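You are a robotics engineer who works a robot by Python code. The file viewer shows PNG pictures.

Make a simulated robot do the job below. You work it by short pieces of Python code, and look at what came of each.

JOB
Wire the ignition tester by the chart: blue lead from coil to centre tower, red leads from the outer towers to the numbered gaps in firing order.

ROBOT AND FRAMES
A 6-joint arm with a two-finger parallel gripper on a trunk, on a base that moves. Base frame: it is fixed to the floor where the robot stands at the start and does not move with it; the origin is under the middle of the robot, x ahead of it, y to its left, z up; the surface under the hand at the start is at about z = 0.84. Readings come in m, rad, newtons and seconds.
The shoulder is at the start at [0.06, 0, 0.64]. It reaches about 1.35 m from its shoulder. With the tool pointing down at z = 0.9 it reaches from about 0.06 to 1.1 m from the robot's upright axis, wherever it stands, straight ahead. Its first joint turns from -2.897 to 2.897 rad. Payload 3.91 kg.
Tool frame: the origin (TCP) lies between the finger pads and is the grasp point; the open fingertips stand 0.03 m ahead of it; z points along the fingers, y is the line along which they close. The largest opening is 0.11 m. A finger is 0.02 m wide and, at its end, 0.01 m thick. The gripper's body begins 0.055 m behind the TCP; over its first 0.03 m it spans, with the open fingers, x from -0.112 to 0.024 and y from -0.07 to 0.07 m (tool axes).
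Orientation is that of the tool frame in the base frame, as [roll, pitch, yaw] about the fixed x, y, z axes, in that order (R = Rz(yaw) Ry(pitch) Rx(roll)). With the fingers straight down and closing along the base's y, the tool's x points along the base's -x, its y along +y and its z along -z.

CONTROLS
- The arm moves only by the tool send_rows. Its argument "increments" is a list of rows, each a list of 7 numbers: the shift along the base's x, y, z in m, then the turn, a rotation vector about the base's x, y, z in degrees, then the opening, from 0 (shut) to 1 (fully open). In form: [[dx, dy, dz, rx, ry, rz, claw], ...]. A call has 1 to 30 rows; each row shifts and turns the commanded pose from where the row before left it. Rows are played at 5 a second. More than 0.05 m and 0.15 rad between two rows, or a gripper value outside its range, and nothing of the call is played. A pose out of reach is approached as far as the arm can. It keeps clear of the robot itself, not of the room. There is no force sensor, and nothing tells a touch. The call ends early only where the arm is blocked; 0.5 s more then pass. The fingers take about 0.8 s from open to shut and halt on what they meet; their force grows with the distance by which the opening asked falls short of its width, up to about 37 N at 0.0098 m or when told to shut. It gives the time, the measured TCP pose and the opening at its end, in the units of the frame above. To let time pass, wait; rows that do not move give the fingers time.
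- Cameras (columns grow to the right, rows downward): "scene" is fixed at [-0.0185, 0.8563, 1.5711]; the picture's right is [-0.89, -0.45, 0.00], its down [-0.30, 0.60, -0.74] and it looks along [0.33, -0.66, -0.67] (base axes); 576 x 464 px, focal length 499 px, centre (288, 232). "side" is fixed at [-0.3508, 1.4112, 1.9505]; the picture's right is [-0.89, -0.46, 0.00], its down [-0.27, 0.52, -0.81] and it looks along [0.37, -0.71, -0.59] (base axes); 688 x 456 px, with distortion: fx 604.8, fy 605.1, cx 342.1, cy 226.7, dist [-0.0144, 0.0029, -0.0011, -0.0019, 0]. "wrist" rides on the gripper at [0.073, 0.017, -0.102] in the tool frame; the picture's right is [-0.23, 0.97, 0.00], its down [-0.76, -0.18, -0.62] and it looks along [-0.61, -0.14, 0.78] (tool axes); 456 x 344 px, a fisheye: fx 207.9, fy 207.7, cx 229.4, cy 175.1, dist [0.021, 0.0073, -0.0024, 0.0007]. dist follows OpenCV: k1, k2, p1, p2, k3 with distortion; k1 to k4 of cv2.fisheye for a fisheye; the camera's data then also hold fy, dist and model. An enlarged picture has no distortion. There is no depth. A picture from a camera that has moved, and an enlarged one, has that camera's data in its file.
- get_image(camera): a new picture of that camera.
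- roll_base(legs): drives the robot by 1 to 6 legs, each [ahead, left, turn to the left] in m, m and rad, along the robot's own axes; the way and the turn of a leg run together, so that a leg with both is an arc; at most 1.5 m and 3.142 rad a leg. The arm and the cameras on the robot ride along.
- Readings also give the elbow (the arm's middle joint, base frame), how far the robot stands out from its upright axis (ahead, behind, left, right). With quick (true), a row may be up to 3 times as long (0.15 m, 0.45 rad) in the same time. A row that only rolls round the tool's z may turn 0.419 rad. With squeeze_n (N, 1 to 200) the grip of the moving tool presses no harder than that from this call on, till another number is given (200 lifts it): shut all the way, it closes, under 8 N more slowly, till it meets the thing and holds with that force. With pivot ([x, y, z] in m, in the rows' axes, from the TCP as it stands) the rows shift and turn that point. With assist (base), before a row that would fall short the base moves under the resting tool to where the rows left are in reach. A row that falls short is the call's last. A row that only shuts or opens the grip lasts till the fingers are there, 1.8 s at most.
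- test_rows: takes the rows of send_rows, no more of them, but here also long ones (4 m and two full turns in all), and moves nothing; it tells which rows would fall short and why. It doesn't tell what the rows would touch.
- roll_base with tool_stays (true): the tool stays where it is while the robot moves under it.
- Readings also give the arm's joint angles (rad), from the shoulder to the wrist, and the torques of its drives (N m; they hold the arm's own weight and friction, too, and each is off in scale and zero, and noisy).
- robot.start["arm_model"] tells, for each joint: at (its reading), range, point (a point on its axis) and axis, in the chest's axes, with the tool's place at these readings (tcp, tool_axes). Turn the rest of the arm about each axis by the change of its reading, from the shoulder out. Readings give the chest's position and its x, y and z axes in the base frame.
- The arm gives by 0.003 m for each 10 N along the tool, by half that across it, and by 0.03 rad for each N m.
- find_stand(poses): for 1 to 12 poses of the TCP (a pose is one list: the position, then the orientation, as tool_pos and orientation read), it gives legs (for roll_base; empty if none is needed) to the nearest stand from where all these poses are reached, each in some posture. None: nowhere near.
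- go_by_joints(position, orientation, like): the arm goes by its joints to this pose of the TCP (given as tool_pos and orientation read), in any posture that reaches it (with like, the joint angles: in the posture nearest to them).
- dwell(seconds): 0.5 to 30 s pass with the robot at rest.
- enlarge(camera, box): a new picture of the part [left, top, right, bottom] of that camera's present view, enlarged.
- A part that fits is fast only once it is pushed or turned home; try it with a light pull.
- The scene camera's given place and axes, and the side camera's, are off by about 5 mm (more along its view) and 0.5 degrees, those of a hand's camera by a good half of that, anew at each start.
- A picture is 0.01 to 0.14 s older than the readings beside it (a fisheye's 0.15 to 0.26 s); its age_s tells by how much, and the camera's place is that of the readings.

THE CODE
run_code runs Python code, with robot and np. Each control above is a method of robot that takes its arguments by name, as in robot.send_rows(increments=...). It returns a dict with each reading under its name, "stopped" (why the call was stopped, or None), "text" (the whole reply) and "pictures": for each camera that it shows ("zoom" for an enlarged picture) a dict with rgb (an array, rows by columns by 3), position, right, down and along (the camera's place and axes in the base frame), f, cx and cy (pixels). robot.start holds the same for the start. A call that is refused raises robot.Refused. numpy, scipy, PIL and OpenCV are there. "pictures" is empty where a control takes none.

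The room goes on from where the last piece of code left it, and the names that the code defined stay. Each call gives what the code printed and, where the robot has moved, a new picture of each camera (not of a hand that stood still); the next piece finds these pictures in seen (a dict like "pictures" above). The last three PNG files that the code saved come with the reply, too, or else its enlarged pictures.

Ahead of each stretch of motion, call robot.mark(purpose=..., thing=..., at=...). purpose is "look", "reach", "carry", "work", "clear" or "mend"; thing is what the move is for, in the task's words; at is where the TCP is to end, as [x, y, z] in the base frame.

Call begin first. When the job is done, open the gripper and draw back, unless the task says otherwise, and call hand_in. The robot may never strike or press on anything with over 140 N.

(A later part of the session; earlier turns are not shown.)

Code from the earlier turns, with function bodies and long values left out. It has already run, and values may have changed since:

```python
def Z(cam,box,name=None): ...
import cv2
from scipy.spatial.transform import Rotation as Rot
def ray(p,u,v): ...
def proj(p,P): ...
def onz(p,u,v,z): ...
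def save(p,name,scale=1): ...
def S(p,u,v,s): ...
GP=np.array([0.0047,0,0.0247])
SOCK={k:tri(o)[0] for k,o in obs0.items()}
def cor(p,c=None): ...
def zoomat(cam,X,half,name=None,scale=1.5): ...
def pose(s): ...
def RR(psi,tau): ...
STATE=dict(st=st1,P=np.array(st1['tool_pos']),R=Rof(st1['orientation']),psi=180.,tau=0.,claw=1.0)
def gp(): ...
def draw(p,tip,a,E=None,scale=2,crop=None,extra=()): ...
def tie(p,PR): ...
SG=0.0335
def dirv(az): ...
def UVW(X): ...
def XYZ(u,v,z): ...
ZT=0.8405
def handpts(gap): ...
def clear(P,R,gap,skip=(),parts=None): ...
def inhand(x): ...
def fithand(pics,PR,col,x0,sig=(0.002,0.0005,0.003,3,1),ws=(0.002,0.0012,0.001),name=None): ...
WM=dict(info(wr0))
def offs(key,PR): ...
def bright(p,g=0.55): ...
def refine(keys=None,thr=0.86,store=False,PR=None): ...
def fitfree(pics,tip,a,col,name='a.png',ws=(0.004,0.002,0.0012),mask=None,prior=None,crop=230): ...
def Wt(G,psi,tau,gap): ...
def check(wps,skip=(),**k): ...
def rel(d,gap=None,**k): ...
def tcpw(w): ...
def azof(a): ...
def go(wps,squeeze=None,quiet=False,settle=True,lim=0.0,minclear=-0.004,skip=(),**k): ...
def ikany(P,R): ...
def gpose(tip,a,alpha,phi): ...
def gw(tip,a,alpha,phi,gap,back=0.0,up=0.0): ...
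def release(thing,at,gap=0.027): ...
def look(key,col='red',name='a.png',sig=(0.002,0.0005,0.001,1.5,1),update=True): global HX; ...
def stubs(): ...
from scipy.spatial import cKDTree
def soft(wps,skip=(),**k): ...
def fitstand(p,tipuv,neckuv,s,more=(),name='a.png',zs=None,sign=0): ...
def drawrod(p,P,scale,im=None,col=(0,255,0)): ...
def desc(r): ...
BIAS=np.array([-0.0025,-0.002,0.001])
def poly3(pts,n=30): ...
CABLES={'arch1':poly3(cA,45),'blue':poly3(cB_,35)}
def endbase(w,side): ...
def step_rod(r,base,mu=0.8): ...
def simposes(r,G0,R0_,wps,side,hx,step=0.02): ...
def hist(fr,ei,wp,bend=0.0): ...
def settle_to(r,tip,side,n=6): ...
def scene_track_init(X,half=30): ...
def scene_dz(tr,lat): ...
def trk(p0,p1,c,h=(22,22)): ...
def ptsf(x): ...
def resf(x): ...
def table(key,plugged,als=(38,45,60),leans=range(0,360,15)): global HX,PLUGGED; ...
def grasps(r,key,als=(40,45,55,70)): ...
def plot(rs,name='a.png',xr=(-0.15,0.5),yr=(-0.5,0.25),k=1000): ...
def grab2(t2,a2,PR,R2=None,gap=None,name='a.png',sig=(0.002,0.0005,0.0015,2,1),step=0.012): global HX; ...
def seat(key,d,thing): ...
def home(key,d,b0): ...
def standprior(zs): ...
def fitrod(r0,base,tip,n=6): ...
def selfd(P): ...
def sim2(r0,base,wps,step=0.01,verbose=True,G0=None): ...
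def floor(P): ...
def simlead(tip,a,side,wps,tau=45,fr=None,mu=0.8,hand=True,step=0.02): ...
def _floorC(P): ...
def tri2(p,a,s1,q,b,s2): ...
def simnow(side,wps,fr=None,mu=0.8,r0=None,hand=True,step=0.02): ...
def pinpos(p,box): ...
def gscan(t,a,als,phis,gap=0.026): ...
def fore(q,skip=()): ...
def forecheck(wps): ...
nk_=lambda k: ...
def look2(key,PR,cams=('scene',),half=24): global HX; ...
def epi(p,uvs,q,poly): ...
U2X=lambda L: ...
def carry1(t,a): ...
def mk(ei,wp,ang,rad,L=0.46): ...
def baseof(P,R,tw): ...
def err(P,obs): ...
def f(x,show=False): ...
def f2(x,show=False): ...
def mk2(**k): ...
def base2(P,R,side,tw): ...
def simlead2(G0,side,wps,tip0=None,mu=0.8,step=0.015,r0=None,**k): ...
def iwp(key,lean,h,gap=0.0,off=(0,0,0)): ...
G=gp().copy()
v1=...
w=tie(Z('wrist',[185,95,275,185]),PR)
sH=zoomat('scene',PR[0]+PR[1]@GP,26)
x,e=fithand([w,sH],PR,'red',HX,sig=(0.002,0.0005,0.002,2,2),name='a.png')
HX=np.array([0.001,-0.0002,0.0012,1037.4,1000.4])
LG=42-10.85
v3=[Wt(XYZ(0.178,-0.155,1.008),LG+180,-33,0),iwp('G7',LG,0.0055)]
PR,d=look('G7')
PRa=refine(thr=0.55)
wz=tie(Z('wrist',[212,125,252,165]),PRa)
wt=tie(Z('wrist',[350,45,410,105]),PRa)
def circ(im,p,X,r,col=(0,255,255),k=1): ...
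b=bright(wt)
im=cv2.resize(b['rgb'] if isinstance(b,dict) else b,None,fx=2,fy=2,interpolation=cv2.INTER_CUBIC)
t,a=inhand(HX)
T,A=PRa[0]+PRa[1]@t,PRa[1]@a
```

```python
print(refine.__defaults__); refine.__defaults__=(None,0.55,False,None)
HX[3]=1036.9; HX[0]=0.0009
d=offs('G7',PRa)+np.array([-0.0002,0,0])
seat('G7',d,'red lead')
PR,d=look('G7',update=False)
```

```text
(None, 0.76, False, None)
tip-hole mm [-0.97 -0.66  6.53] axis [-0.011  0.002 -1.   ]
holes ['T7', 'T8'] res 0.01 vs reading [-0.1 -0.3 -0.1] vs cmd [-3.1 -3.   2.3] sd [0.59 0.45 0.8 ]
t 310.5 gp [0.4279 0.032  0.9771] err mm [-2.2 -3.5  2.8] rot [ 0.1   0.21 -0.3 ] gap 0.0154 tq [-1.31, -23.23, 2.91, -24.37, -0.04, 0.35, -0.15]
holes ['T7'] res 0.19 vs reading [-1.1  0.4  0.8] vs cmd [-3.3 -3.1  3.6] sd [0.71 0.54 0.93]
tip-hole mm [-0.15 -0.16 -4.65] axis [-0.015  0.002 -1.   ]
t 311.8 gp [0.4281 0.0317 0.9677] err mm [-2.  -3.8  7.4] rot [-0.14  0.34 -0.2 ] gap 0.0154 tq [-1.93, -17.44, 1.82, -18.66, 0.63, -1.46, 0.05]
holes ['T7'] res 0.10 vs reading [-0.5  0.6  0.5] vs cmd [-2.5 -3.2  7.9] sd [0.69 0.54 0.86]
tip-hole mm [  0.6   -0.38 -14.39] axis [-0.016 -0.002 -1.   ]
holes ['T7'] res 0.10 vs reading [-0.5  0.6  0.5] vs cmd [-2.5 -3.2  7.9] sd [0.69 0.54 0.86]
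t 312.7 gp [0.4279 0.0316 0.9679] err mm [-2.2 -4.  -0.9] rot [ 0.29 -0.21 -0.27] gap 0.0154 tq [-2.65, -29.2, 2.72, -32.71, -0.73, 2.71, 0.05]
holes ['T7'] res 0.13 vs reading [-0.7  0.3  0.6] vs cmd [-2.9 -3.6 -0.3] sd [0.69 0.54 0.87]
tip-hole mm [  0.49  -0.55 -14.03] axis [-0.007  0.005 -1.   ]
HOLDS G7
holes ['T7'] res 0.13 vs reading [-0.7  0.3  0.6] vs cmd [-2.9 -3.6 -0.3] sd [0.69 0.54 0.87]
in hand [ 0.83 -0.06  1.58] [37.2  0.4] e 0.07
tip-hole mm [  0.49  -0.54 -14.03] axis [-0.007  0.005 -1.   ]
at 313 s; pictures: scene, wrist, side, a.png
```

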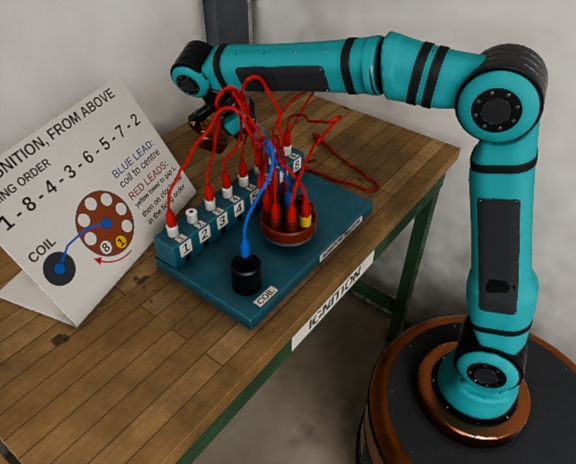

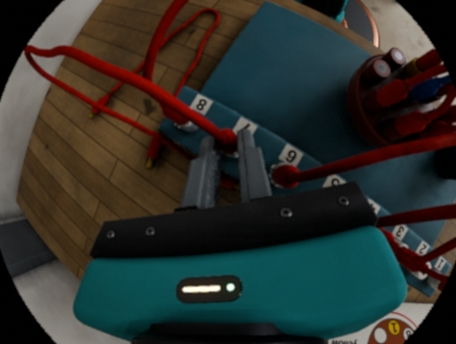

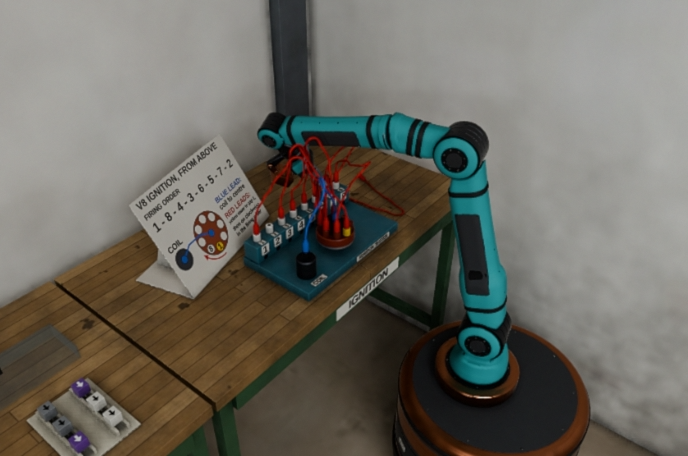

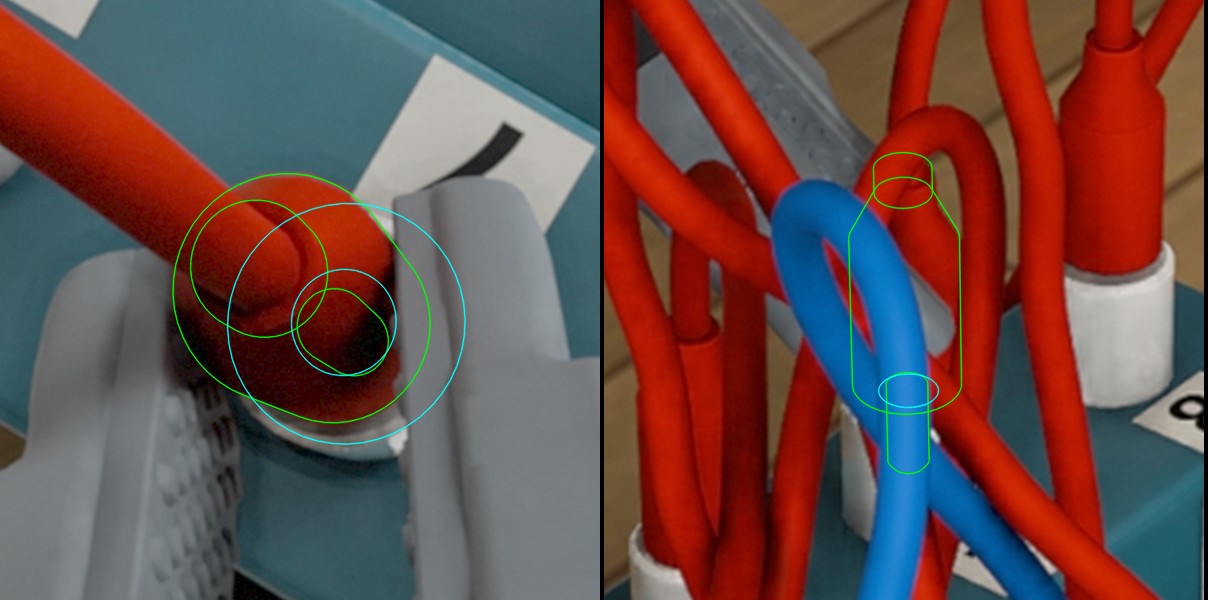

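```python
w4=tie(Z('wrist',[65,70,135,140]),PR); s4=zoomat('scene',XYZ(0.21,-0.36,0.88),32); d4=zoomat('side',XYZ(0.21,-0.36,0.88),30)
save(bright(w4),'a.png'); save(bright(s4,.8),'b.png'); save(bright(d4,.8),'c.png')
```

```text
at 313 s; pictures: a.png, b.png, c.png
```

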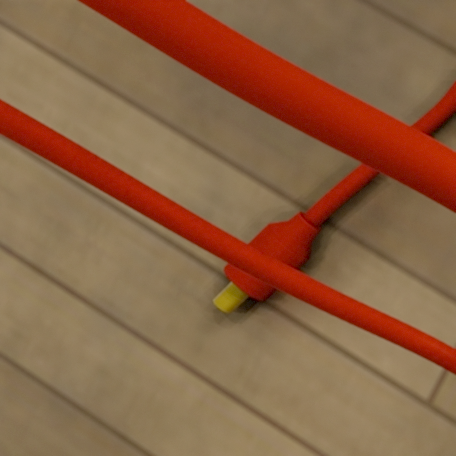

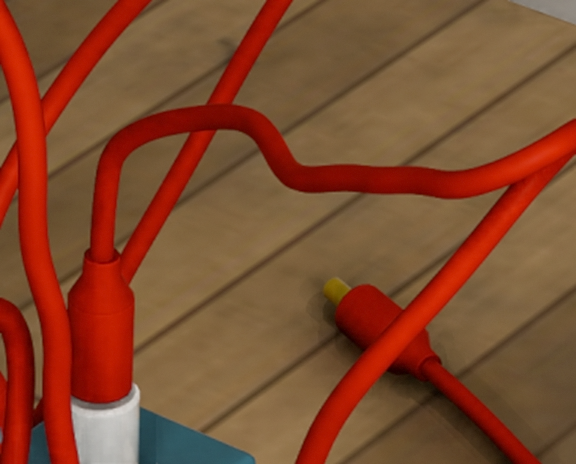

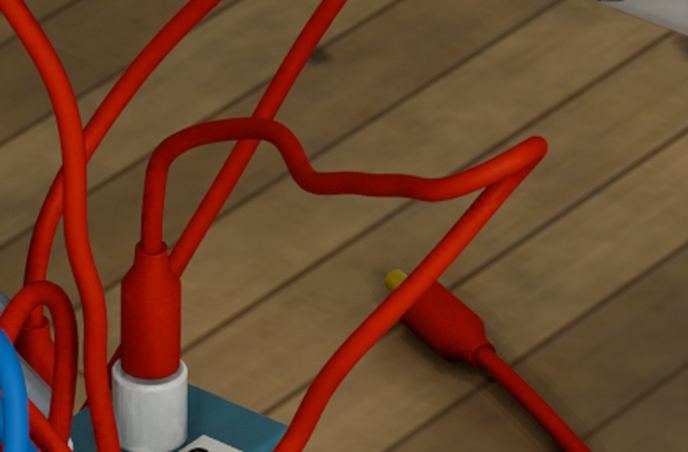

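```python
w5=tie(Z('wrist',[140,110,260,230]),PR); save(bright(w5),'a.png')
s5=Z('scene',[200,70,340,200]); save(bright(s5,.8),'b.png'); d5=Z('side',[280,120,380,205]); save(bright(d5,.8),'c.png')
```

```text
at 313 s; pictures: a.png, b.png, c.png
```

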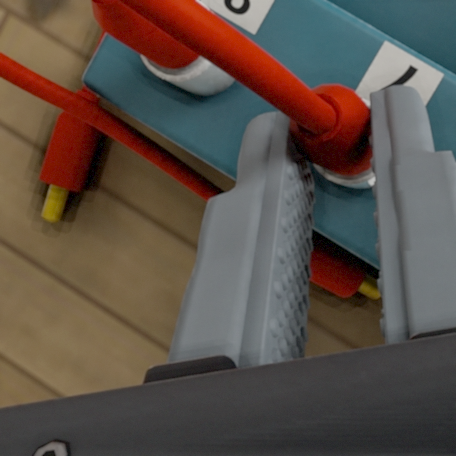

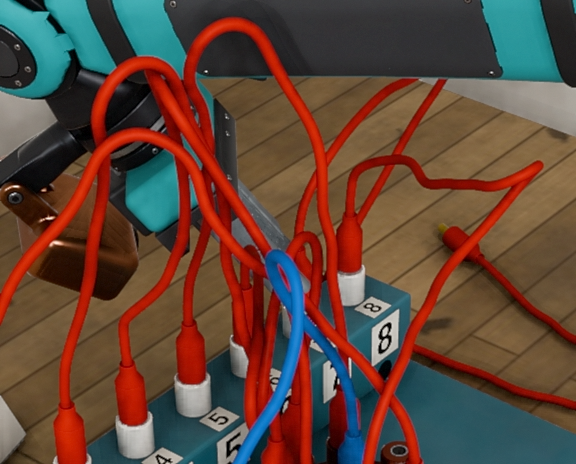

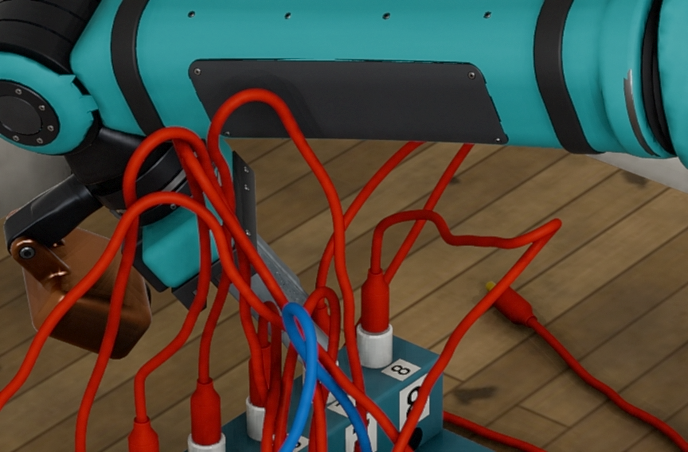

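```python
w6=tie(Z('wrist',[205,160,255,210]),PR); save(bright(w6),'b.png')
t0=onz(*S(cor(w5),382,291,1),ZT+0.003); print(UVW(t0))
epi(w5,[(5,67),(100,115),(200,185)],d5,[(472,145),(440,195),(400,262),(385,285),(365,325)])
wf=tie(robot.get_image(camera='wrist')['pictures']['wrist'],PR)
epi(wf,[(28,55),(45,78),(75,95),(110,113),(140,127)],d5,[(500,100),(472,145),(440,195),(400,262),(385,285),(365,325)])
epi(wf,[(215,128),(180,105),(140,82),(100,65),(65,52)],d5,[(320,290),(328,250),(350,205),(380,172),(415,143),(450,120),(480,105)])
```

```text
[[ 0.1809 -0.1023  0.8435]]
(5, 67) [(np.float64(0.84), [0.171, -0.218, 0.938])]
(100, 115) [(1.0, [0.17, -0.194, 0.925])]
(200, 185) [(1.0, [0.17, -0.153, 0.942])]
(28, 55) [(np.float64(0.01), [0.157, -0.317, 1.032])]
(45, 78) [(np.float64(0.17), [0.171, -0.313, 1.004])]
(75, 95) [(np.float64(0.41), [0.172, -0.281, 0.981])]
(110, 113) [(np.float64(0.66), [0.172, -0.247, 0.955])]
(140, 127) [(np.float64(0.87), [0.171, -0.217, 0.938])]
(215, 128) [(np.float64(0.07), [0.139, -0.128, 1.007])]
(180, 105) [(np.float64(0.26), [0.139, -0.141, 1.031])]
(140, 82) [(np.float64(0.4), [0.139, -0.159, 1.044])]
(100, 65) [(np.float64(0.54), [0.14, -0.183, 1.049])]
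(65, 52) [(np.float64(0.7), [0.142, -0.215, 1.052])]
at 313 s; pictures: b.png
```

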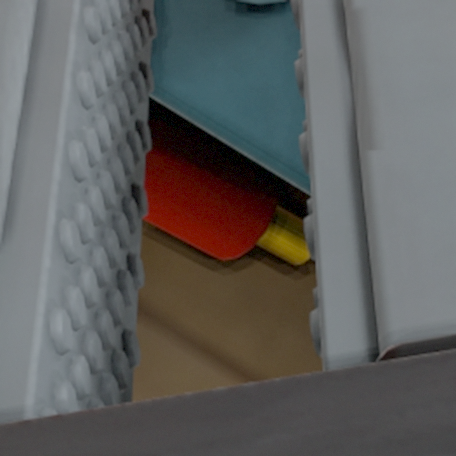

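```python
a0=np.array([*(dirv(88-10.85)[:2]*np.cos(np.radians(37))),-np.sin(np.radians(37))])
tf,af=fitfree([w6],t0,a0,'red',prior=standprior(ZT),name='a.png',crop=260,mask=None)
obs3=[(wf,[(215,128),(180,105),(140,82),(100,65),(65,52),(45,52),(28,50),(33,64),(45,78),(75,95),(110,113),(140,127),(165,140),(192,158)]),
      (d5,[(320,290),(328,250),(350,205),(380,172),(415,143),(472,145),(440,195),(400,262)]),(s5,[(300,230),(312,185),(350,130),(412,82),(440,85),(400,145),(365,210)])]
PG7=(PR[0].copy(),PR[1].copy()); HXG7=HX.copy()
def err(P,obs):
    e=[]
    for p,uv in obs:
        pc=cor(p); Y=poly3(P,300)-pc['position']; 
        for u,v in uv:
            o,dd=ray(pc,u,v); e.append(np.linalg.norm(np.cross(Y,dd),axis=1).min()*1000)
    return np.array(e)
def f3(x,show=False):
    r=mk(np.exp(x[0]),0.1,x[1]*100,0.02,L=0.458); b=base2(PG7[0],PG7[1],-1,x[2]*100); r.solve(b,it=100); r=fitrod(r,b,tf,n=3); r.base=b
    return r if show else np.sqrt(np.mean(np.square(err(r.P,obs3))))
sv=dict(CABLES); 
for tw in (-0.6,-0.3,0,0.3,0.6,0.9,1.2): 
    r=f3([np.log(0.002),1.65,tw],True); print(tw,round(f3([np.log(0.002),1.65,tw]),1),desc(r))
```

```text
tip [0.4723 0.0447 0.8346] uvz [ 0.1834 -0.104   0.8346] az 75.2 el -38.6 e 0.08
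-0.6 9.0 tip uvz [ 0.184 -0.104  0.839] az 72 el -32 apex uvz [ 0.153 -0.315  1.014] 
-0.3 7.8 tip uvz [ 0.183 -0.104  0.839] az 72 el -32 apex uvz [ 0.157 -0.315  1.014] 
0 6.8 tip uvz [ 0.183 -0.104  0.839] az 76 el -33 apex uvz [ 0.172 -0.314  1.017] 
0.3 29.7 tip uvz [ 0.183 -0.104  0.839] az 92 el -37 apex uvz [ 0.225 -0.298  1.031] 
0.6 46.7 tip uvz [ 0.183 -0.104  0.839] az 114 el -43 apex uvz [ 0.28  -0.256  1.048] 
0.9 62.7 tip uvz [ 0.183 -0.104  0.839] az -98 el -48 apex uvz [0.172 0.059 1.062] 
1.2 62.7 tip uvz [ 0.183 -0.104  0.839] az -92 el -47 apex uvz [0.167 0.059 1.06 ]
at 313 s; pictures: a.png
```

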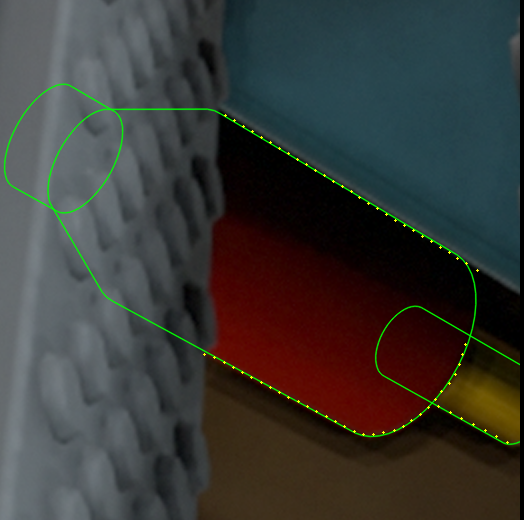

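```python
tf=XYZ(0.181,-0.102,0.8435); af=np.array([*(dirv(76)[:2]*np.cos(np.radians(36))),-np.sin(np.radians(36))])
rG=f3([np.log(0.002),1.65,0],True); print(UVW(rG.P).round(3).tolist())
CABLES['G']=poly3(np.vstack([U2X([(0.14,-0.125,0.99),(0.139,-0.128,1.007),(0.139,-0.141,1.031),(0.139,-0.159,1.044),(0.14,-0.183,1.049),(0.142,-0.215,1.052),(0.147,-0.27,1.05),(0.157,-0.317,1.032),(0.171,-0.313,1.004),(0.172,-0.281,0.981),(0.172,-0.247,0.955),(0.172,-0.217,0.935),(0.175,-0.18,0.905)]),tf-af*0.053]),50)
def fw(Q,az,phi,gap,back=0.0,el=-36,al=54):
    a=np.array([*(dirv(az)[:2]*np.cos(np.radians(el))),np.sin(np.radians(el))]); P,R,h=gpose(Q+a*SG,a,al,phi)
    return (Q-BIAS-R[:,2]*back,R,gap)
Q=XYZ(0.172,-0.238,0.949)
g0=gp().copy(); R0=STATE['R']
wh=fw(Q,74,-28,0.036,back=0.03)
w=[(g0+dirv(LG)*0.022+[0,0,0.012],R0,0.022),Wt(XYZ(0.21,-0.135,1.01),LG+184,-30,0.026),(XYZ(0.215,-0.205,1.01),(Rot.from_matrix(wh[1])*Rot.from_rotvec([0,0,0.2])).as_matrix(),0.036),wh]
wB=[fw(Q,74,-28,0.036,back=-0.008),fw(XYZ(0.205,-0.232,0.945),74,-28,0.032,back=-0.008),fw(XYZ(0.222,-0.185,0.908),74,-24,0.028,back=-0.006),fw(XYZ(0.222,-0.155,0.884),74,-20,0.028,back=-0.002),fw(XYZ(0.222,-0.13,0.864),74,-18,0.028)]
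check(w,skip=('G7',)); soft(w,skip=('G7',)); forecheck(w)
for x in [wh]+wB:
    R=x[1]; P=x[0]-R@GP; q=ikany(P,R); ds={c:min((round(float(cKDTree(pts@R.T+P+BIAS).query(X)[0].min()),3),a) for a,pts in handpts(x[2]).items()) for c,X in stubs().items()}
    print(q.round(2),'psi %.0f'%(azof(R[:,0])%360),clear(P+BIAS,R,x[2])[:3],{c:v for c,v in ds.items() if v[0]<0.025})
print(azof(w[2][1][:,0])%360)
```

```text
[[0.141, -0.126, 0.987], [0.142, -0.131, 1.009], [0.145, -0.145, 1.027], [0.149, -0.165, 1.038], [0.153, -0.187, 1.043], [0.156, -0.209, 1.044], [0.159, -0.232, 1.042], [0.162, -0.254, 1.039], [0.164, -0.277, 1.037], [0.166, -0.3, 1.035], [0.171, -0.315, 1.019], [0.176, -0.31, 0.997], [0.175, -0.291, 0.984], [0.175, -0.272, 0.97], [0.176, -0.255, 0.956], [0.176, -0.238, 0.94], [0.176, -0.22, 0.925], [0.177, -0.203, 0.911], [0.177, -0.185, 0.897], [0.178, -0.166, 0.883], [0.179, -0.147, 0.871], [0.181, -0.102, 0.843]]
rows 9 qmin [-0.06  0.18  1.4  -0.32  1.83 -1.28] qmax [ 0.29  0.23  1.52  0.07  1.98 -0.53] dq 0.15 ok edge 0.157 maxrow 0.034
   {'finger': (0.0118, 'pG6', 0)}
   cables near: {'G6': (0.015, 'finger', 0), 'A6': (0.017, 'finger', 0), 'G': (0.024, 'finger', 8), 'G5': (0.009, 'rail', 0), 'E': (0.01, 'rail', 0)}
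   forearm 0 (0.113, 'chart', {'E': -0.021})
[ 0.29  0.18  1.52  0.05  1.83 -1.28] psi 238 [(0.039, 'finger', 'pG8'), (0.0857, 'copper', 'pG8'), (0.0911, 'rail', 'pG8')] {'G': (0.024, 'finger')}
[ 0.28  0.16  1.61  0.05  1.76 -1.29] psi 238 [(0.0223, 'finger', 'row'), (0.0539, 'rail', 'pG8'), (0.057, 'copper', 'pG8')] {'G8': (0.02, 'rail'), 'G': (0.005, 'rail')}
[ 0.27  0.22  1.55  0.06  1.77 -1.27] psi 238 [(0.0263, 'finger', 'row'), (0.0623, 'rail', 'pG8'), (0.0866, 'body', 'pG8')] {'G': (0.004, 'finger')}
[ 0.2   0.23  1.58  0.07  1.66 -1.25] psi 240 [(0.0331, 'finger', 'row'), (0.0367, 'rail', 'pG8'), (0.0566, 'body', 'pG8')] {'G': (0.02, 'finger')}
[ 0.15  0.22  1.63  0.06  1.57 -1.25] psi 242 [(0.0291, 'rail', 'pG8'), (0.0292, 'finger', 'plate'), (0.0376, 'body', 'pG8')] {'G': (0.019, 'finger')}
[ 0.11  0.22  1.66  0.06  1.51 -1.23] psi 244 [(0.012, 'finger', 'table'), (0.0238, 'rail', 'pG7'), (0.0312, 'body', 'pG7')] {}
227.27691087987026
at 313 s; pictures: none, as the robot has not moved
```

```python
release('red lead',tcpw(w[1]),0.022)
robot.mark(purpose='reach',thing='red lead',at=tcpw(wB[-1]))
go(w,skip=('G7',),step=0.028)
PR=refine(); wf=tie(robot.get_image(camera='wrist')['pictures']['wrist'],PR)
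im=drawrod(wf,CABLES['G'],2,cv2.resize(bright(wf)['rgb'] if isinstance(bright(wf),dict) else bright(wf),None,fx=2,fy=2)); save(im,'a.png')
d5=Z('side',[280,120,380,205]); save(drawrod(d5,CABLES['G'],1),'b.png'); s5=Z('scene',[200,70,340,200]); save(drawrod(s5,CABLES['G'],1),'c.png')
```

```text
t 317.0 gp [ 0.4454 -0.0911  0.9765] err mm [-3.4 -3.5  0.8] rot [0.01 0.15 0.11] gap 0.0364 tq [-1.25, -25.06, 2.63, -26.54, 0.14, 1.12, -0.06]
holes [] res 0.00 vs reading [ 0. -0.  0.] vs cmd [-3.4 -3.5  0.8] sd [1.11 1.08 1.03]
at 317 s; pictures: scene, wrist, side, a.png, b.png, c.png
```

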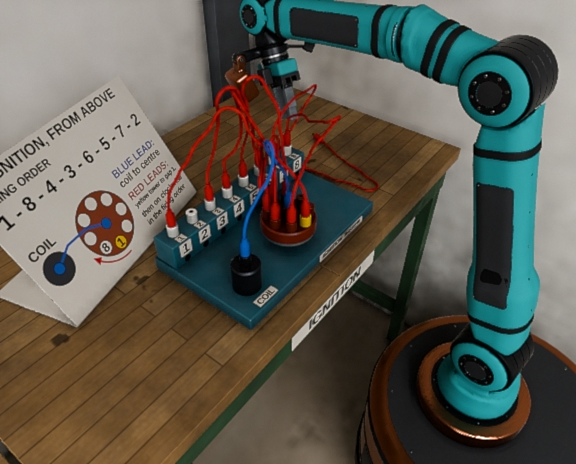

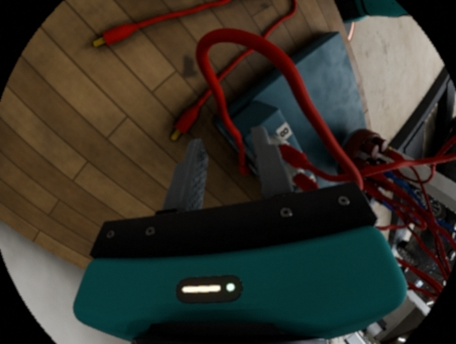

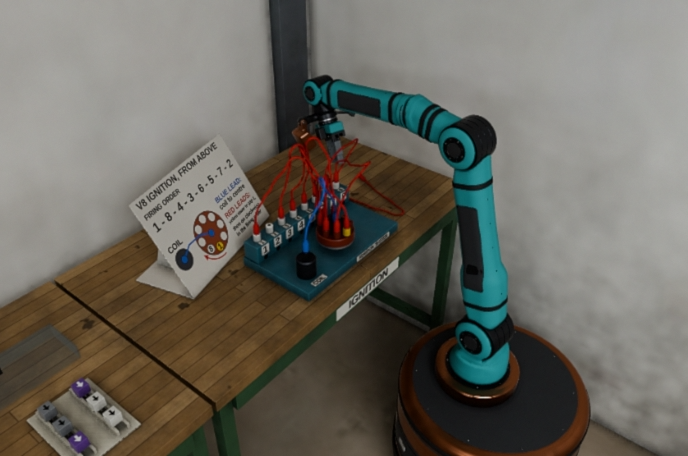

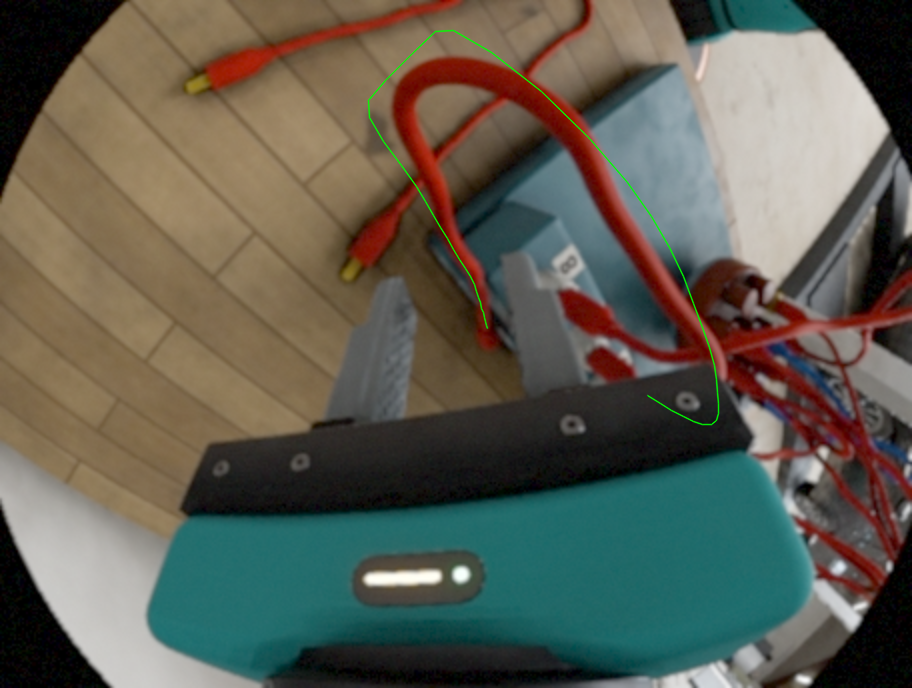

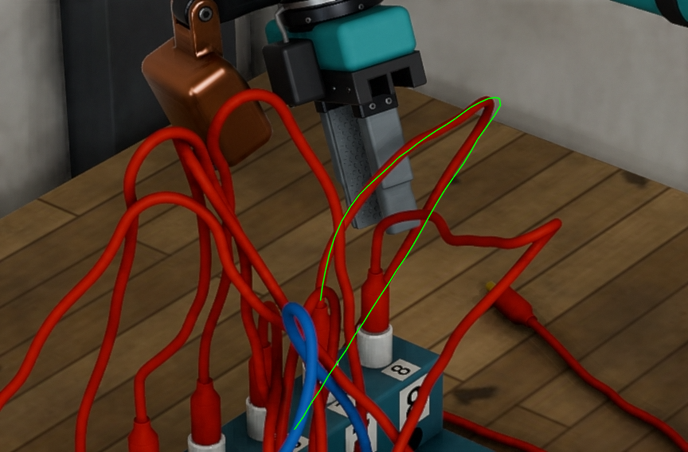

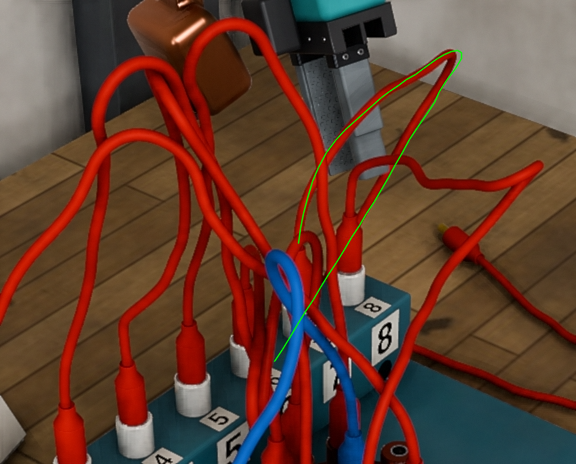

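```python
wB=[fw(XYZ(0.171,-0.238,0.949),74,-28,0.036,back=-0.012),fw(XYZ(0.20,-0.232,0.943),74,-28,0.032,back=-0.012),fw(XYZ(0.222,-0.20,0.917),74,-25,0.028,back=-0.010),fw(XYZ(0.224,-0.168,0.892),74,-21,0.028,back=-0.007)]
check(wB)
go(wB,step=0.015,rstep=4)
PR=pose(STATE['st']); wP=tie(Z('wrist',[175,95,295,215]),PR); save(bright(wP),'a.png')
```

```text
rows 5 qmin [ 0.17  0.16  1.56  0.05  1.59 -1.29] qmax [ 0.28  0.23  1.62  0.06  1.77 -1.26] dq 0.08 ok edge 0.156 maxrow 0.032
   {'finger': (0.0146, 'row', 1), 'rail': (0.0278, 'pG8', 4)}
t 320.1 gp [ 0.4987 -0.0256  0.888 ] err mm [-2.  -2.5  3.7] rot [-0.    0.41  0.07] gap 0.0286 tq [-1.22, -27.4, 1.73, -26.41, 0.33, 1.0, 0.02]
at 320 s; pictures: scene, wrist, side, a.png
```

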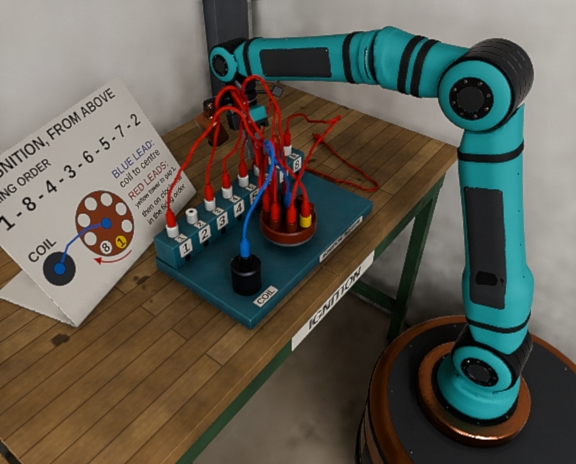

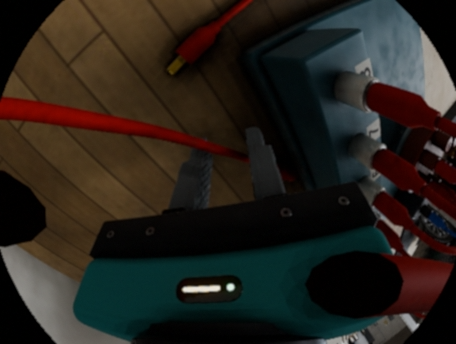

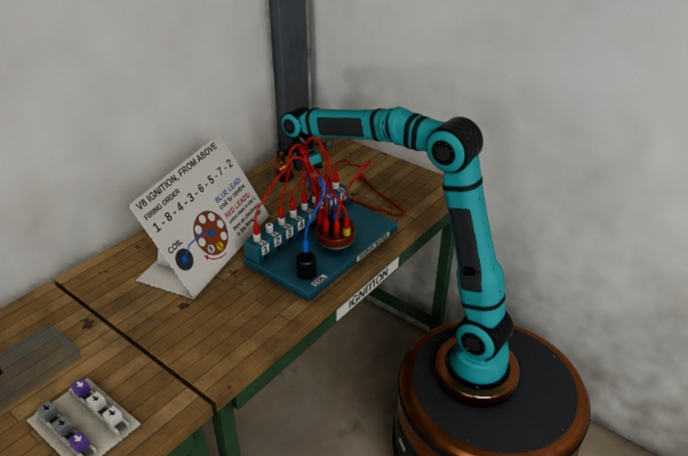

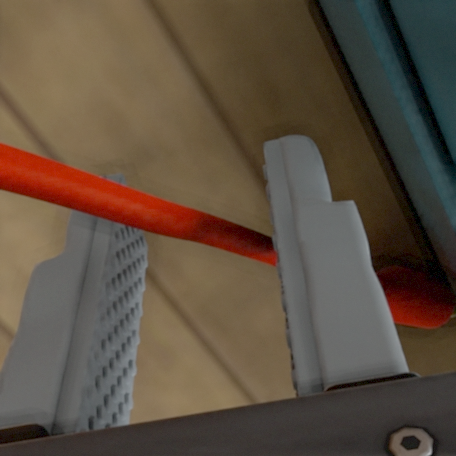

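```python
d5=Z('side',[270,115,380,205]); save(bright(d5,.8),'b.png'); s5=Z('scene',[190,60,340,190]); save(bright(s5,.8),'c.png')
wf=tie(robot.get_image(camera='wrist')['pictures']['wrist'],PR)
print(UVW(onz(*S(cor(wP),452,312,1),0.85)),UVW(onz(*S(cor(wP),380,280,1),0.872)))
w6=tie(Z('wrist',[260,150,320,210]),PR); save(bright(w6),'a.png')
```

```text
[[ 0.176  -0.0556  0.85  ]] [[ 0.1957 -0.105   0.872 ]]
at 320 s; pictures: b.png, c.png, a.png
```

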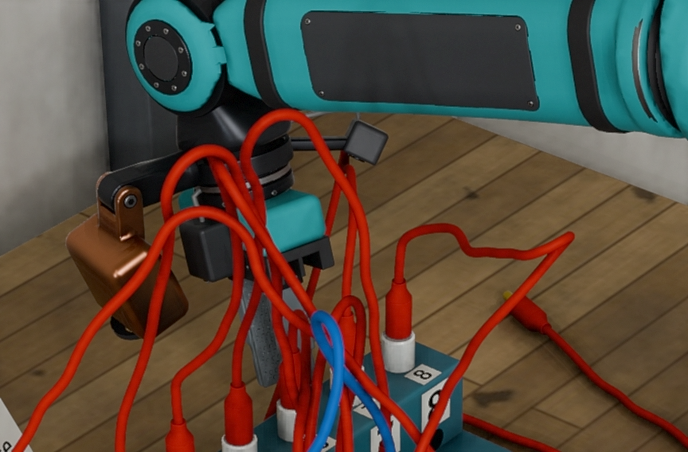

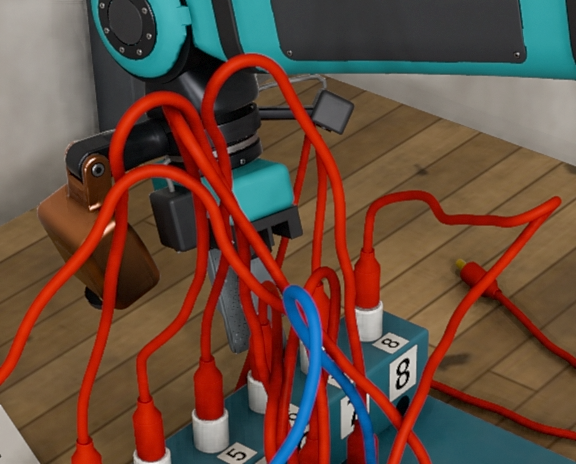

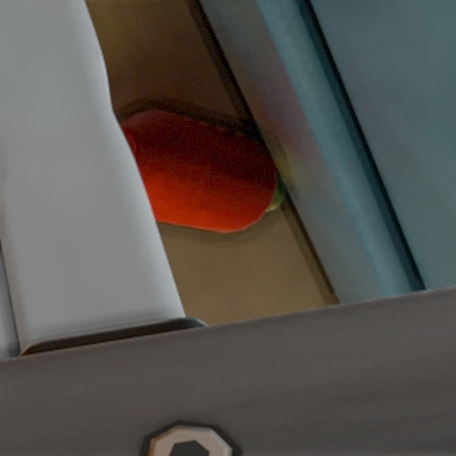

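```python
t0=onz(*S(cor(w6),285,195,1),ZT+0.003); a0=np.array([*(dirv(105)[:2]*np.cos(np.radians(25))),-np.sin(np.radians(25))])
tf,af=fitfree([w6],t0,a0,'red',prior=standprior(ZT),name='a.png',crop=260)
HX=HXG7.copy(); svG=CABLES.pop('G'); bG=base2(PG7[0],PG7[1],-1,0)
for u,v in ((0.22,-0.08),(0.25,-0.08),(0.25,-0.12),(0.28,-0.12),(0.25,-0.18),(0.29,-0.18),(0.25,-0.24),(0.29,-0.24)):
    r=fitrod(rG,bG,XYZ(u,v,0.8435),n=4); r.xp=r.x.copy(); r.solve(bG,pin=(r.anchor,np.array([1,1,0.])),floor=floor); F=300*np.linalg.norm((r.P[-1]-r.anchor)[:2])
    print((u,v),'mu needed %.2f'%(F/max(r.Nf,1e-6)),desc(r))
CABLES['G']=svG
```

```text
tip [0.4756 0.0937 0.843 ] uvz [ 0.1774 -0.0552  0.843 ] az 98.5 el -34.4 e 0.07
(0.22, -0.08) mu needed 0.16 tip uvz [ 0.22  -0.08   0.843] az 66 el -25 apex uvz [ 0.177 -0.31   0.99 ] 
(0.25, -0.08) mu needed 0.13 tip uvz [ 0.25  -0.08   0.843] az 57 el -23 apex uvz [ 0.179 -0.308  0.983] 
(0.25, -0.12) mu needed 0.26 tip uvz [ 0.25  -0.12   0.843] az 46 el -29 apex uvz [ 0.144 -0.315  1.008] 
(0.28, -0.12) mu needed 0.19 tip uvz [ 0.28  -0.12   0.843] az 40 el -26 apex uvz [ 0.152 -0.313  0.993] 
(0.25, -0.18) mu needed 0.30 tip uvz [ 0.25  -0.18   0.843] az 22 el -35 apex uvz [ 0.085 -0.305  1.027] 
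(0.29, -0.18) mu needed 0.22 tip uvz [ 0.29  -0.18   0.843] az 18 el -31 apex uvz [ 0.114 -0.31   1.011] 
(0.25, -0.24) mu needed 0.31 tip uvz [ 0.25  -0.24   0.843] az -3 el -38 apex uvz [ 0.061 -0.295  1.036] 
(0.29, -0.24) mu needed 0.22 tip uvz [ 0.29  -0.24   0.843] az -4 el -32 apex uvz [ 0.085 -0.303  1.015]
at 320 s; pictures: a.png
```

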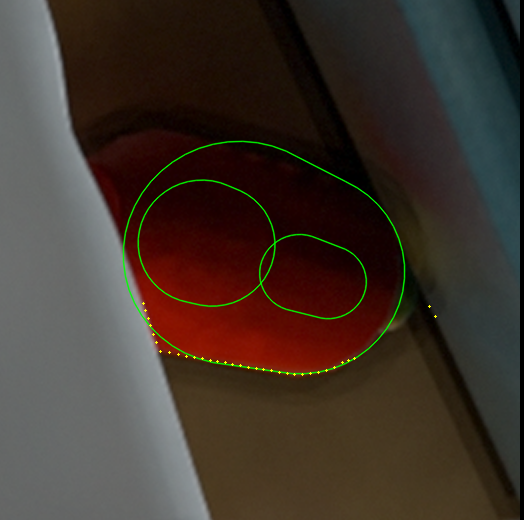

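```python
svG=CABLES.pop('G')
wS=[fw(XYZ(0.232,-0.178,0.918),62,-19,0.003),fw(XYZ(0.238,-0.198,0.928),38,-15,0.003),fw(XYZ(0.232,-0.207,0.915),19,-10,0.003),fw(XYZ(0.228,-0.208,0.897),16,-8,0.003)]
check(wS); soft(wS); forecheck(wS)
robot.mark(purpose='mend',thing='red lead',at=tcpw(wS[-1]))
rel([0,0,0],gap=0.003,settle=False)
print(STATE['st']['finger_gap'])
PR=pose(STATE['st']); save(bright(tie(Z('wrist',[165,75,315,225]),PR)),'a.png')
```

```text
rows 8 qmin [ 0.19  0.14  1.56  0.09  1.37 -1.16] qmax [ 0.26  0.22  1.69  0.14  1.61 -0.47] dq 0.11 ok edge 0.160 maxrow 0.026
   {}
   cables near: {}
   forearm 7 (0.114, 'pG8', {})
t 320.9 gp [ 0.4986 -0.0256  0.8854] err mm [-2.1 -2.5  1.1] rot [ 0.29 -0.01  0.13] gap 0.0058 tq [-0.93, -26.82, 2.77, -26.77, 0.19, 0.79, 0.02]
0.0058
at 321 s; pictures: scene, wrist, side, a.png
```

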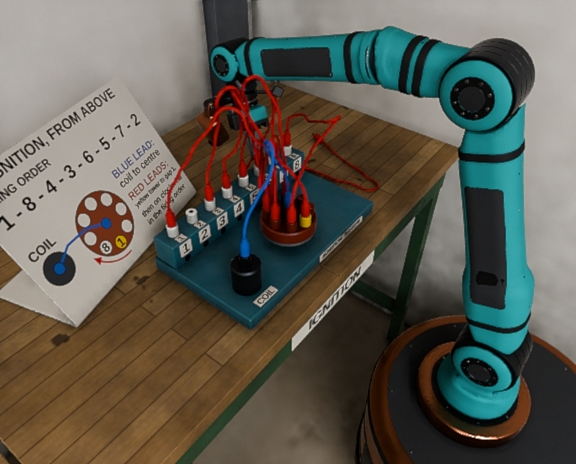

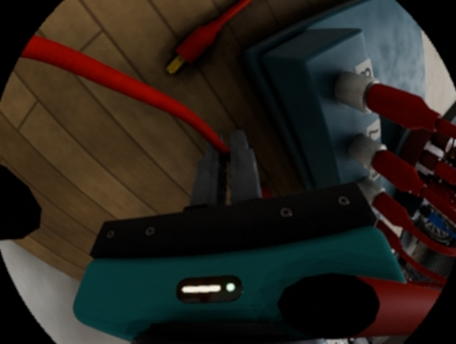

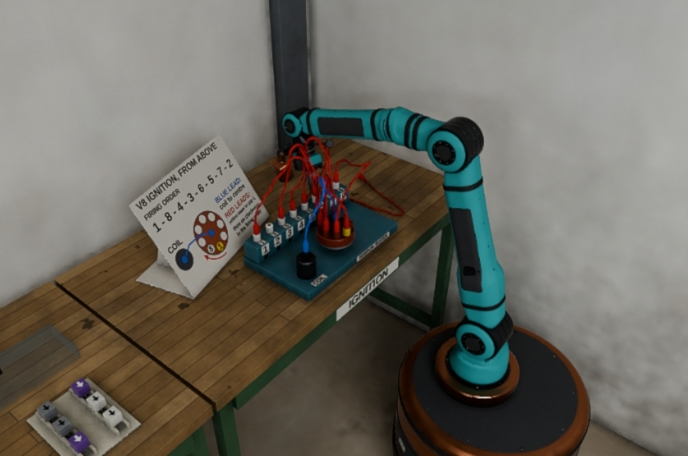

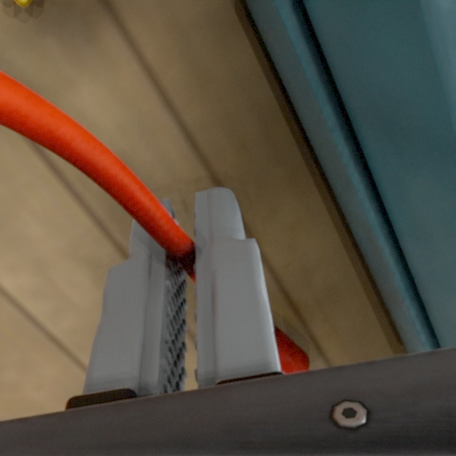

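```python
go(wS,step=0.015,rstep=5)
PR=pose(STATE['st']); save(bright(tie(Z('wrist',[150,60,330,240]),PR)),'a.png')
d5=Z('side',[270,115,380,205]); save(bright(d5,.8),'b.png')
```

```text
t 324.2 gp [ 0.4964 -0.0672  0.8966] err mm [-2.6 -3.3  0.6] rot [0.   0.2  0.13] gap 0.0058 tq [-1.87, -23.64, 1.95, -27.31, 0.24, 0.54, -0.1]
at 324 s; pictures: scene, wrist, side, a.png, b.png
```

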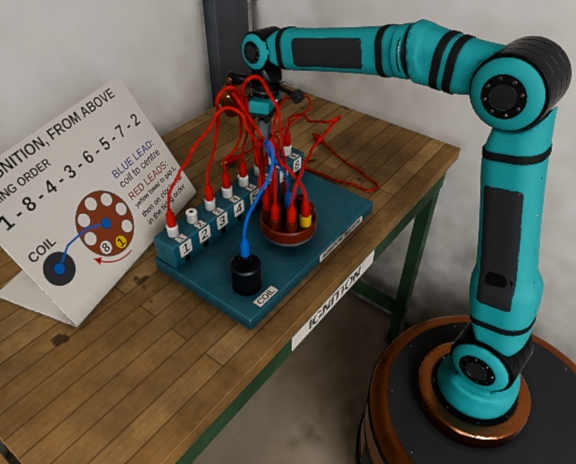

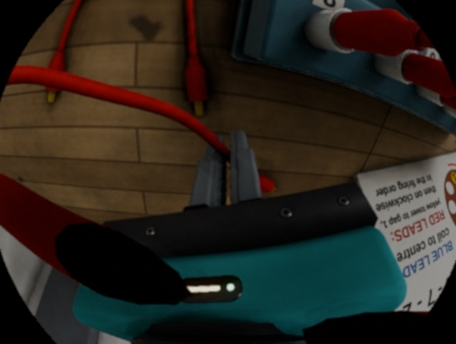

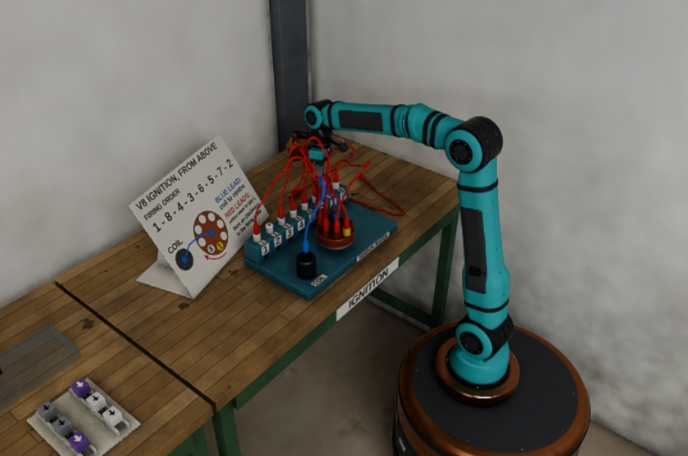

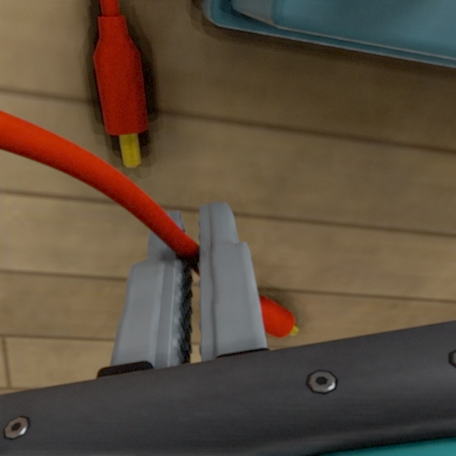

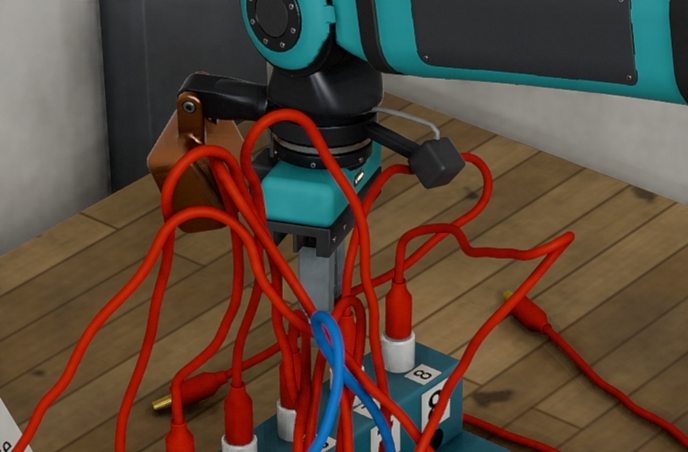

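```python
dP=Z('side',[285,180,325,208]); save(bright(dP,.8),'b.png')
t0=onz(*S(cor(d5),154,407,1),ZT+0.004); n0=onz(*S(cor(d5),232,375,1),ZT+0.022); a0=(t0-n0)/np.linalg.norm(t0-n0)
tf,af=fitfree([d5],t0,a0,'red',prior=standprior(ZT),name='a.png',crop=200)
r=fitrod(rG,bG,tf*[1,1,0]+[0,0,0.8435],n=4); r.xp=r.x.copy(); r.solve(bG,pin=(r.anchor,np.array([1,1,0.])),floor=floor); F=300*np.linalg.norm((r.P[-1]-r.anchor)[:2]); print('mu %.2f'%(F/r.Nf),desc(r)); rG2=r
gscan(r.P[-1],r.a,(45,50,55),(-30,-15,0,15))
```

```text
tip [ 0.5971 -0.0056  0.8454] uvz [ 0.3154 -0.1298  0.8454] az 46.5 el -12.9 e 0.28
mu 0.23 tip uvz [ 0.315 -0.13   0.843] az 30 el -22 apex uvz [ 0.158 -0.31   0.98 ] 
45 -30: finger-table -1 cam-row 42 | -15: finger-table 3 cam-row 30 | 0: finger-table 8 cam-row 18 | 15: finger-table 3 cam-row 6
50 -30: finger-table -1 rail-table 47 | -15: finger-table 3 cam-row 42 | 0: finger-table 9 cam-row 29 | 15: finger-table 3 cam-row 16
55 -30: finger-table -1 rail-table 50 | -15: finger-table 4 cam-row 55 | 0: finger-table 9 cam-pG8 37 | 15: finger-table 4 cam-pG8 19
at 324 s; pictures: b.png, a.png
```

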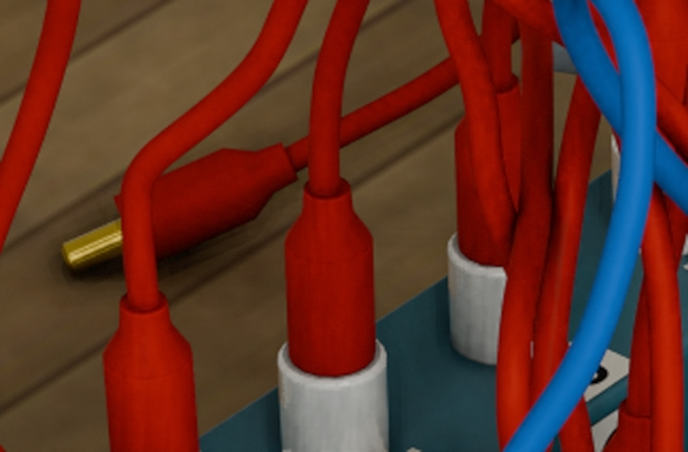

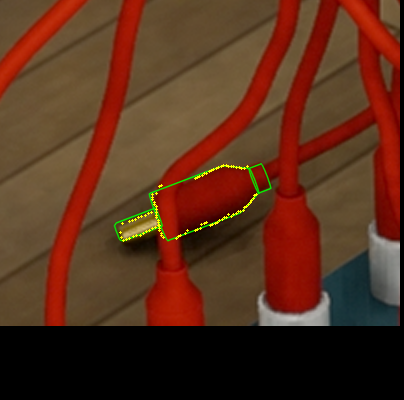

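```python
tp,ap=rG2.P[-1].copy(),rG2.a.copy()
wh=gw(tp,ap,54,0,0.028,back=0.04)
g0=gp().copy(); R0=STATE['R']
w=[(g0+[0,0,0.008],R0,0.026),(g0+[0.004,0.0,0.065],R0,0.028),(XYZ(0.275,-0.17,0.955),wh[1],0.028),wh]
check(w); soft(w); forecheck(w)
robot.mark(purpose='reach',thing='red lead',at=tcpw(gw(tp,ap,54,0,0.028)))
go(w,step=0.022,rstep=5)
PR=pose(STATE['st']); dP=Z('side',[270,115,380,215]); save(bright(dP,.8),'b.png')
```

```text
rows 8 qmin [ 0.17  0.11  1.57  0.1   1.13 -0.77] qmax [ 0.25  0.18  1.65  0.17  1.48 -0.46] dq 0.1 ok edge 0.170 maxrow 0.033
   {}
   cables near: {}
   forearm 7 (0.106, 'pG8', {})
t 327.5 gp [ 0.583  -0.0135  0.8919] err mm [-2.9 -2.   0. ] rot [-0.16  0.1   0.13] gap 0.0277 tq [-1.24, -25.83, 3.12, -27.95, 0.2, 0.12, 0.0]
at 328 s; pictures: scene, wrist, side, b.png
```

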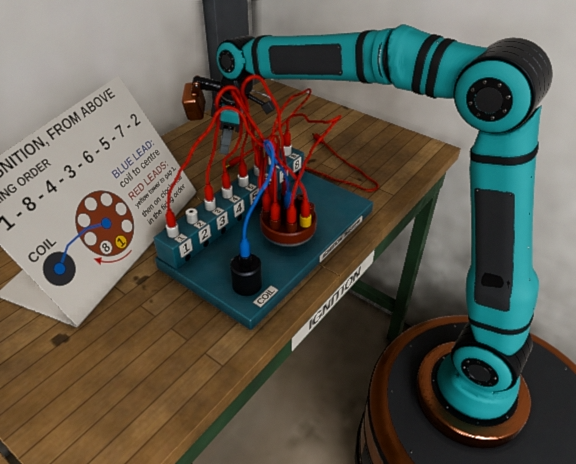

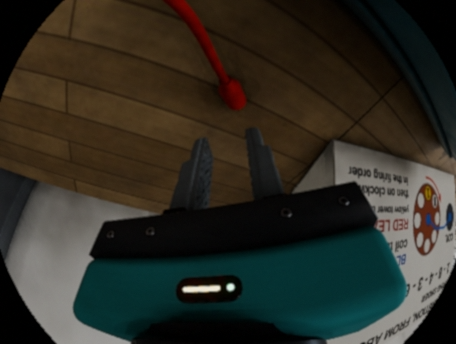

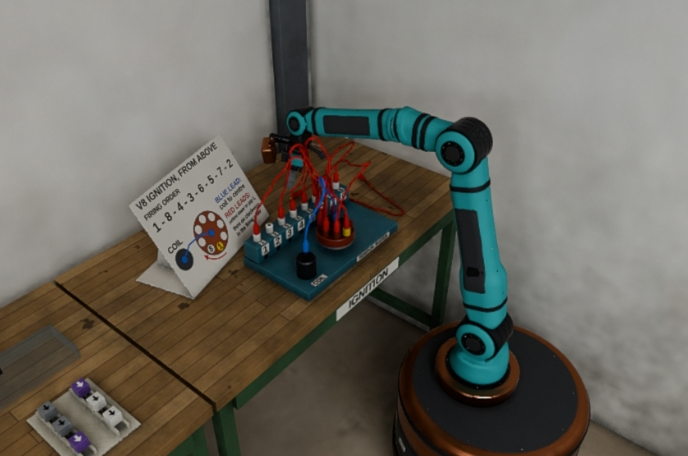

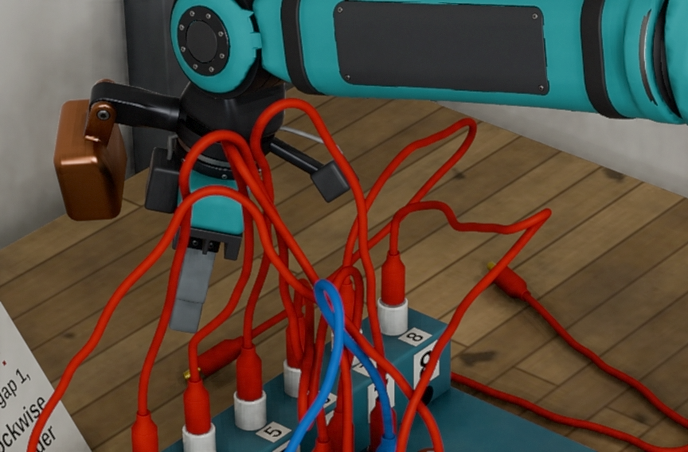

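```python
wP=tie(Z('wrist',[195,55,275,135]),PR); dP=Z('side',[285,180,325,208])
t0=onz(*S(cor(wP),250,312,1),ZT+0.003)
t2,a2=fitstand(dP,(150,345),(400,235),1,more=[],sign=1)[0] if False else fitfree([wP],onz(cor(tie(WM,PR)),238,109,ZT+0.003),ap,'red',prior=standprior(ZT),name='a.png',crop=200)
t2,a2=fitfree([wP],t2,a2,'red',prior=standprior(ZT),name='a.png',crop=200)
save(draw(bright(dP,.8),t2,a2,crop=400),'b.png')
gscan(t2,a2,(45,50,55),(-15,0,15))
```

```text
tip [0.5815 0.0006 0.8419] uvz [ 0.2989 -0.1267  0.8419] az 35.9 el -32.4 e 0.06
tip [0.5815 0.0006 0.8419] uvz [ 0.2989 -0.1267  0.8419] az 35.9 el -32.4 e 0.06
45 -15: finger-table 8 cam-pG8 47 | 0: finger-table 13 cam-pG8 37 | 15: finger-table 8 body-row 21
50 -15: finger-table 9 cam-pG8 53 | 0: finger-table 13 cam-pG8 39 | 15: finger-table 9 cam-pG8 26
55 -15: finger-table 9 cam-pG8 62 | 0: finger-table 14 cam-pG8 44 | 15: finger-table 9 cam-pG8 27
at 328 s; pictures: a.png, b.png
```

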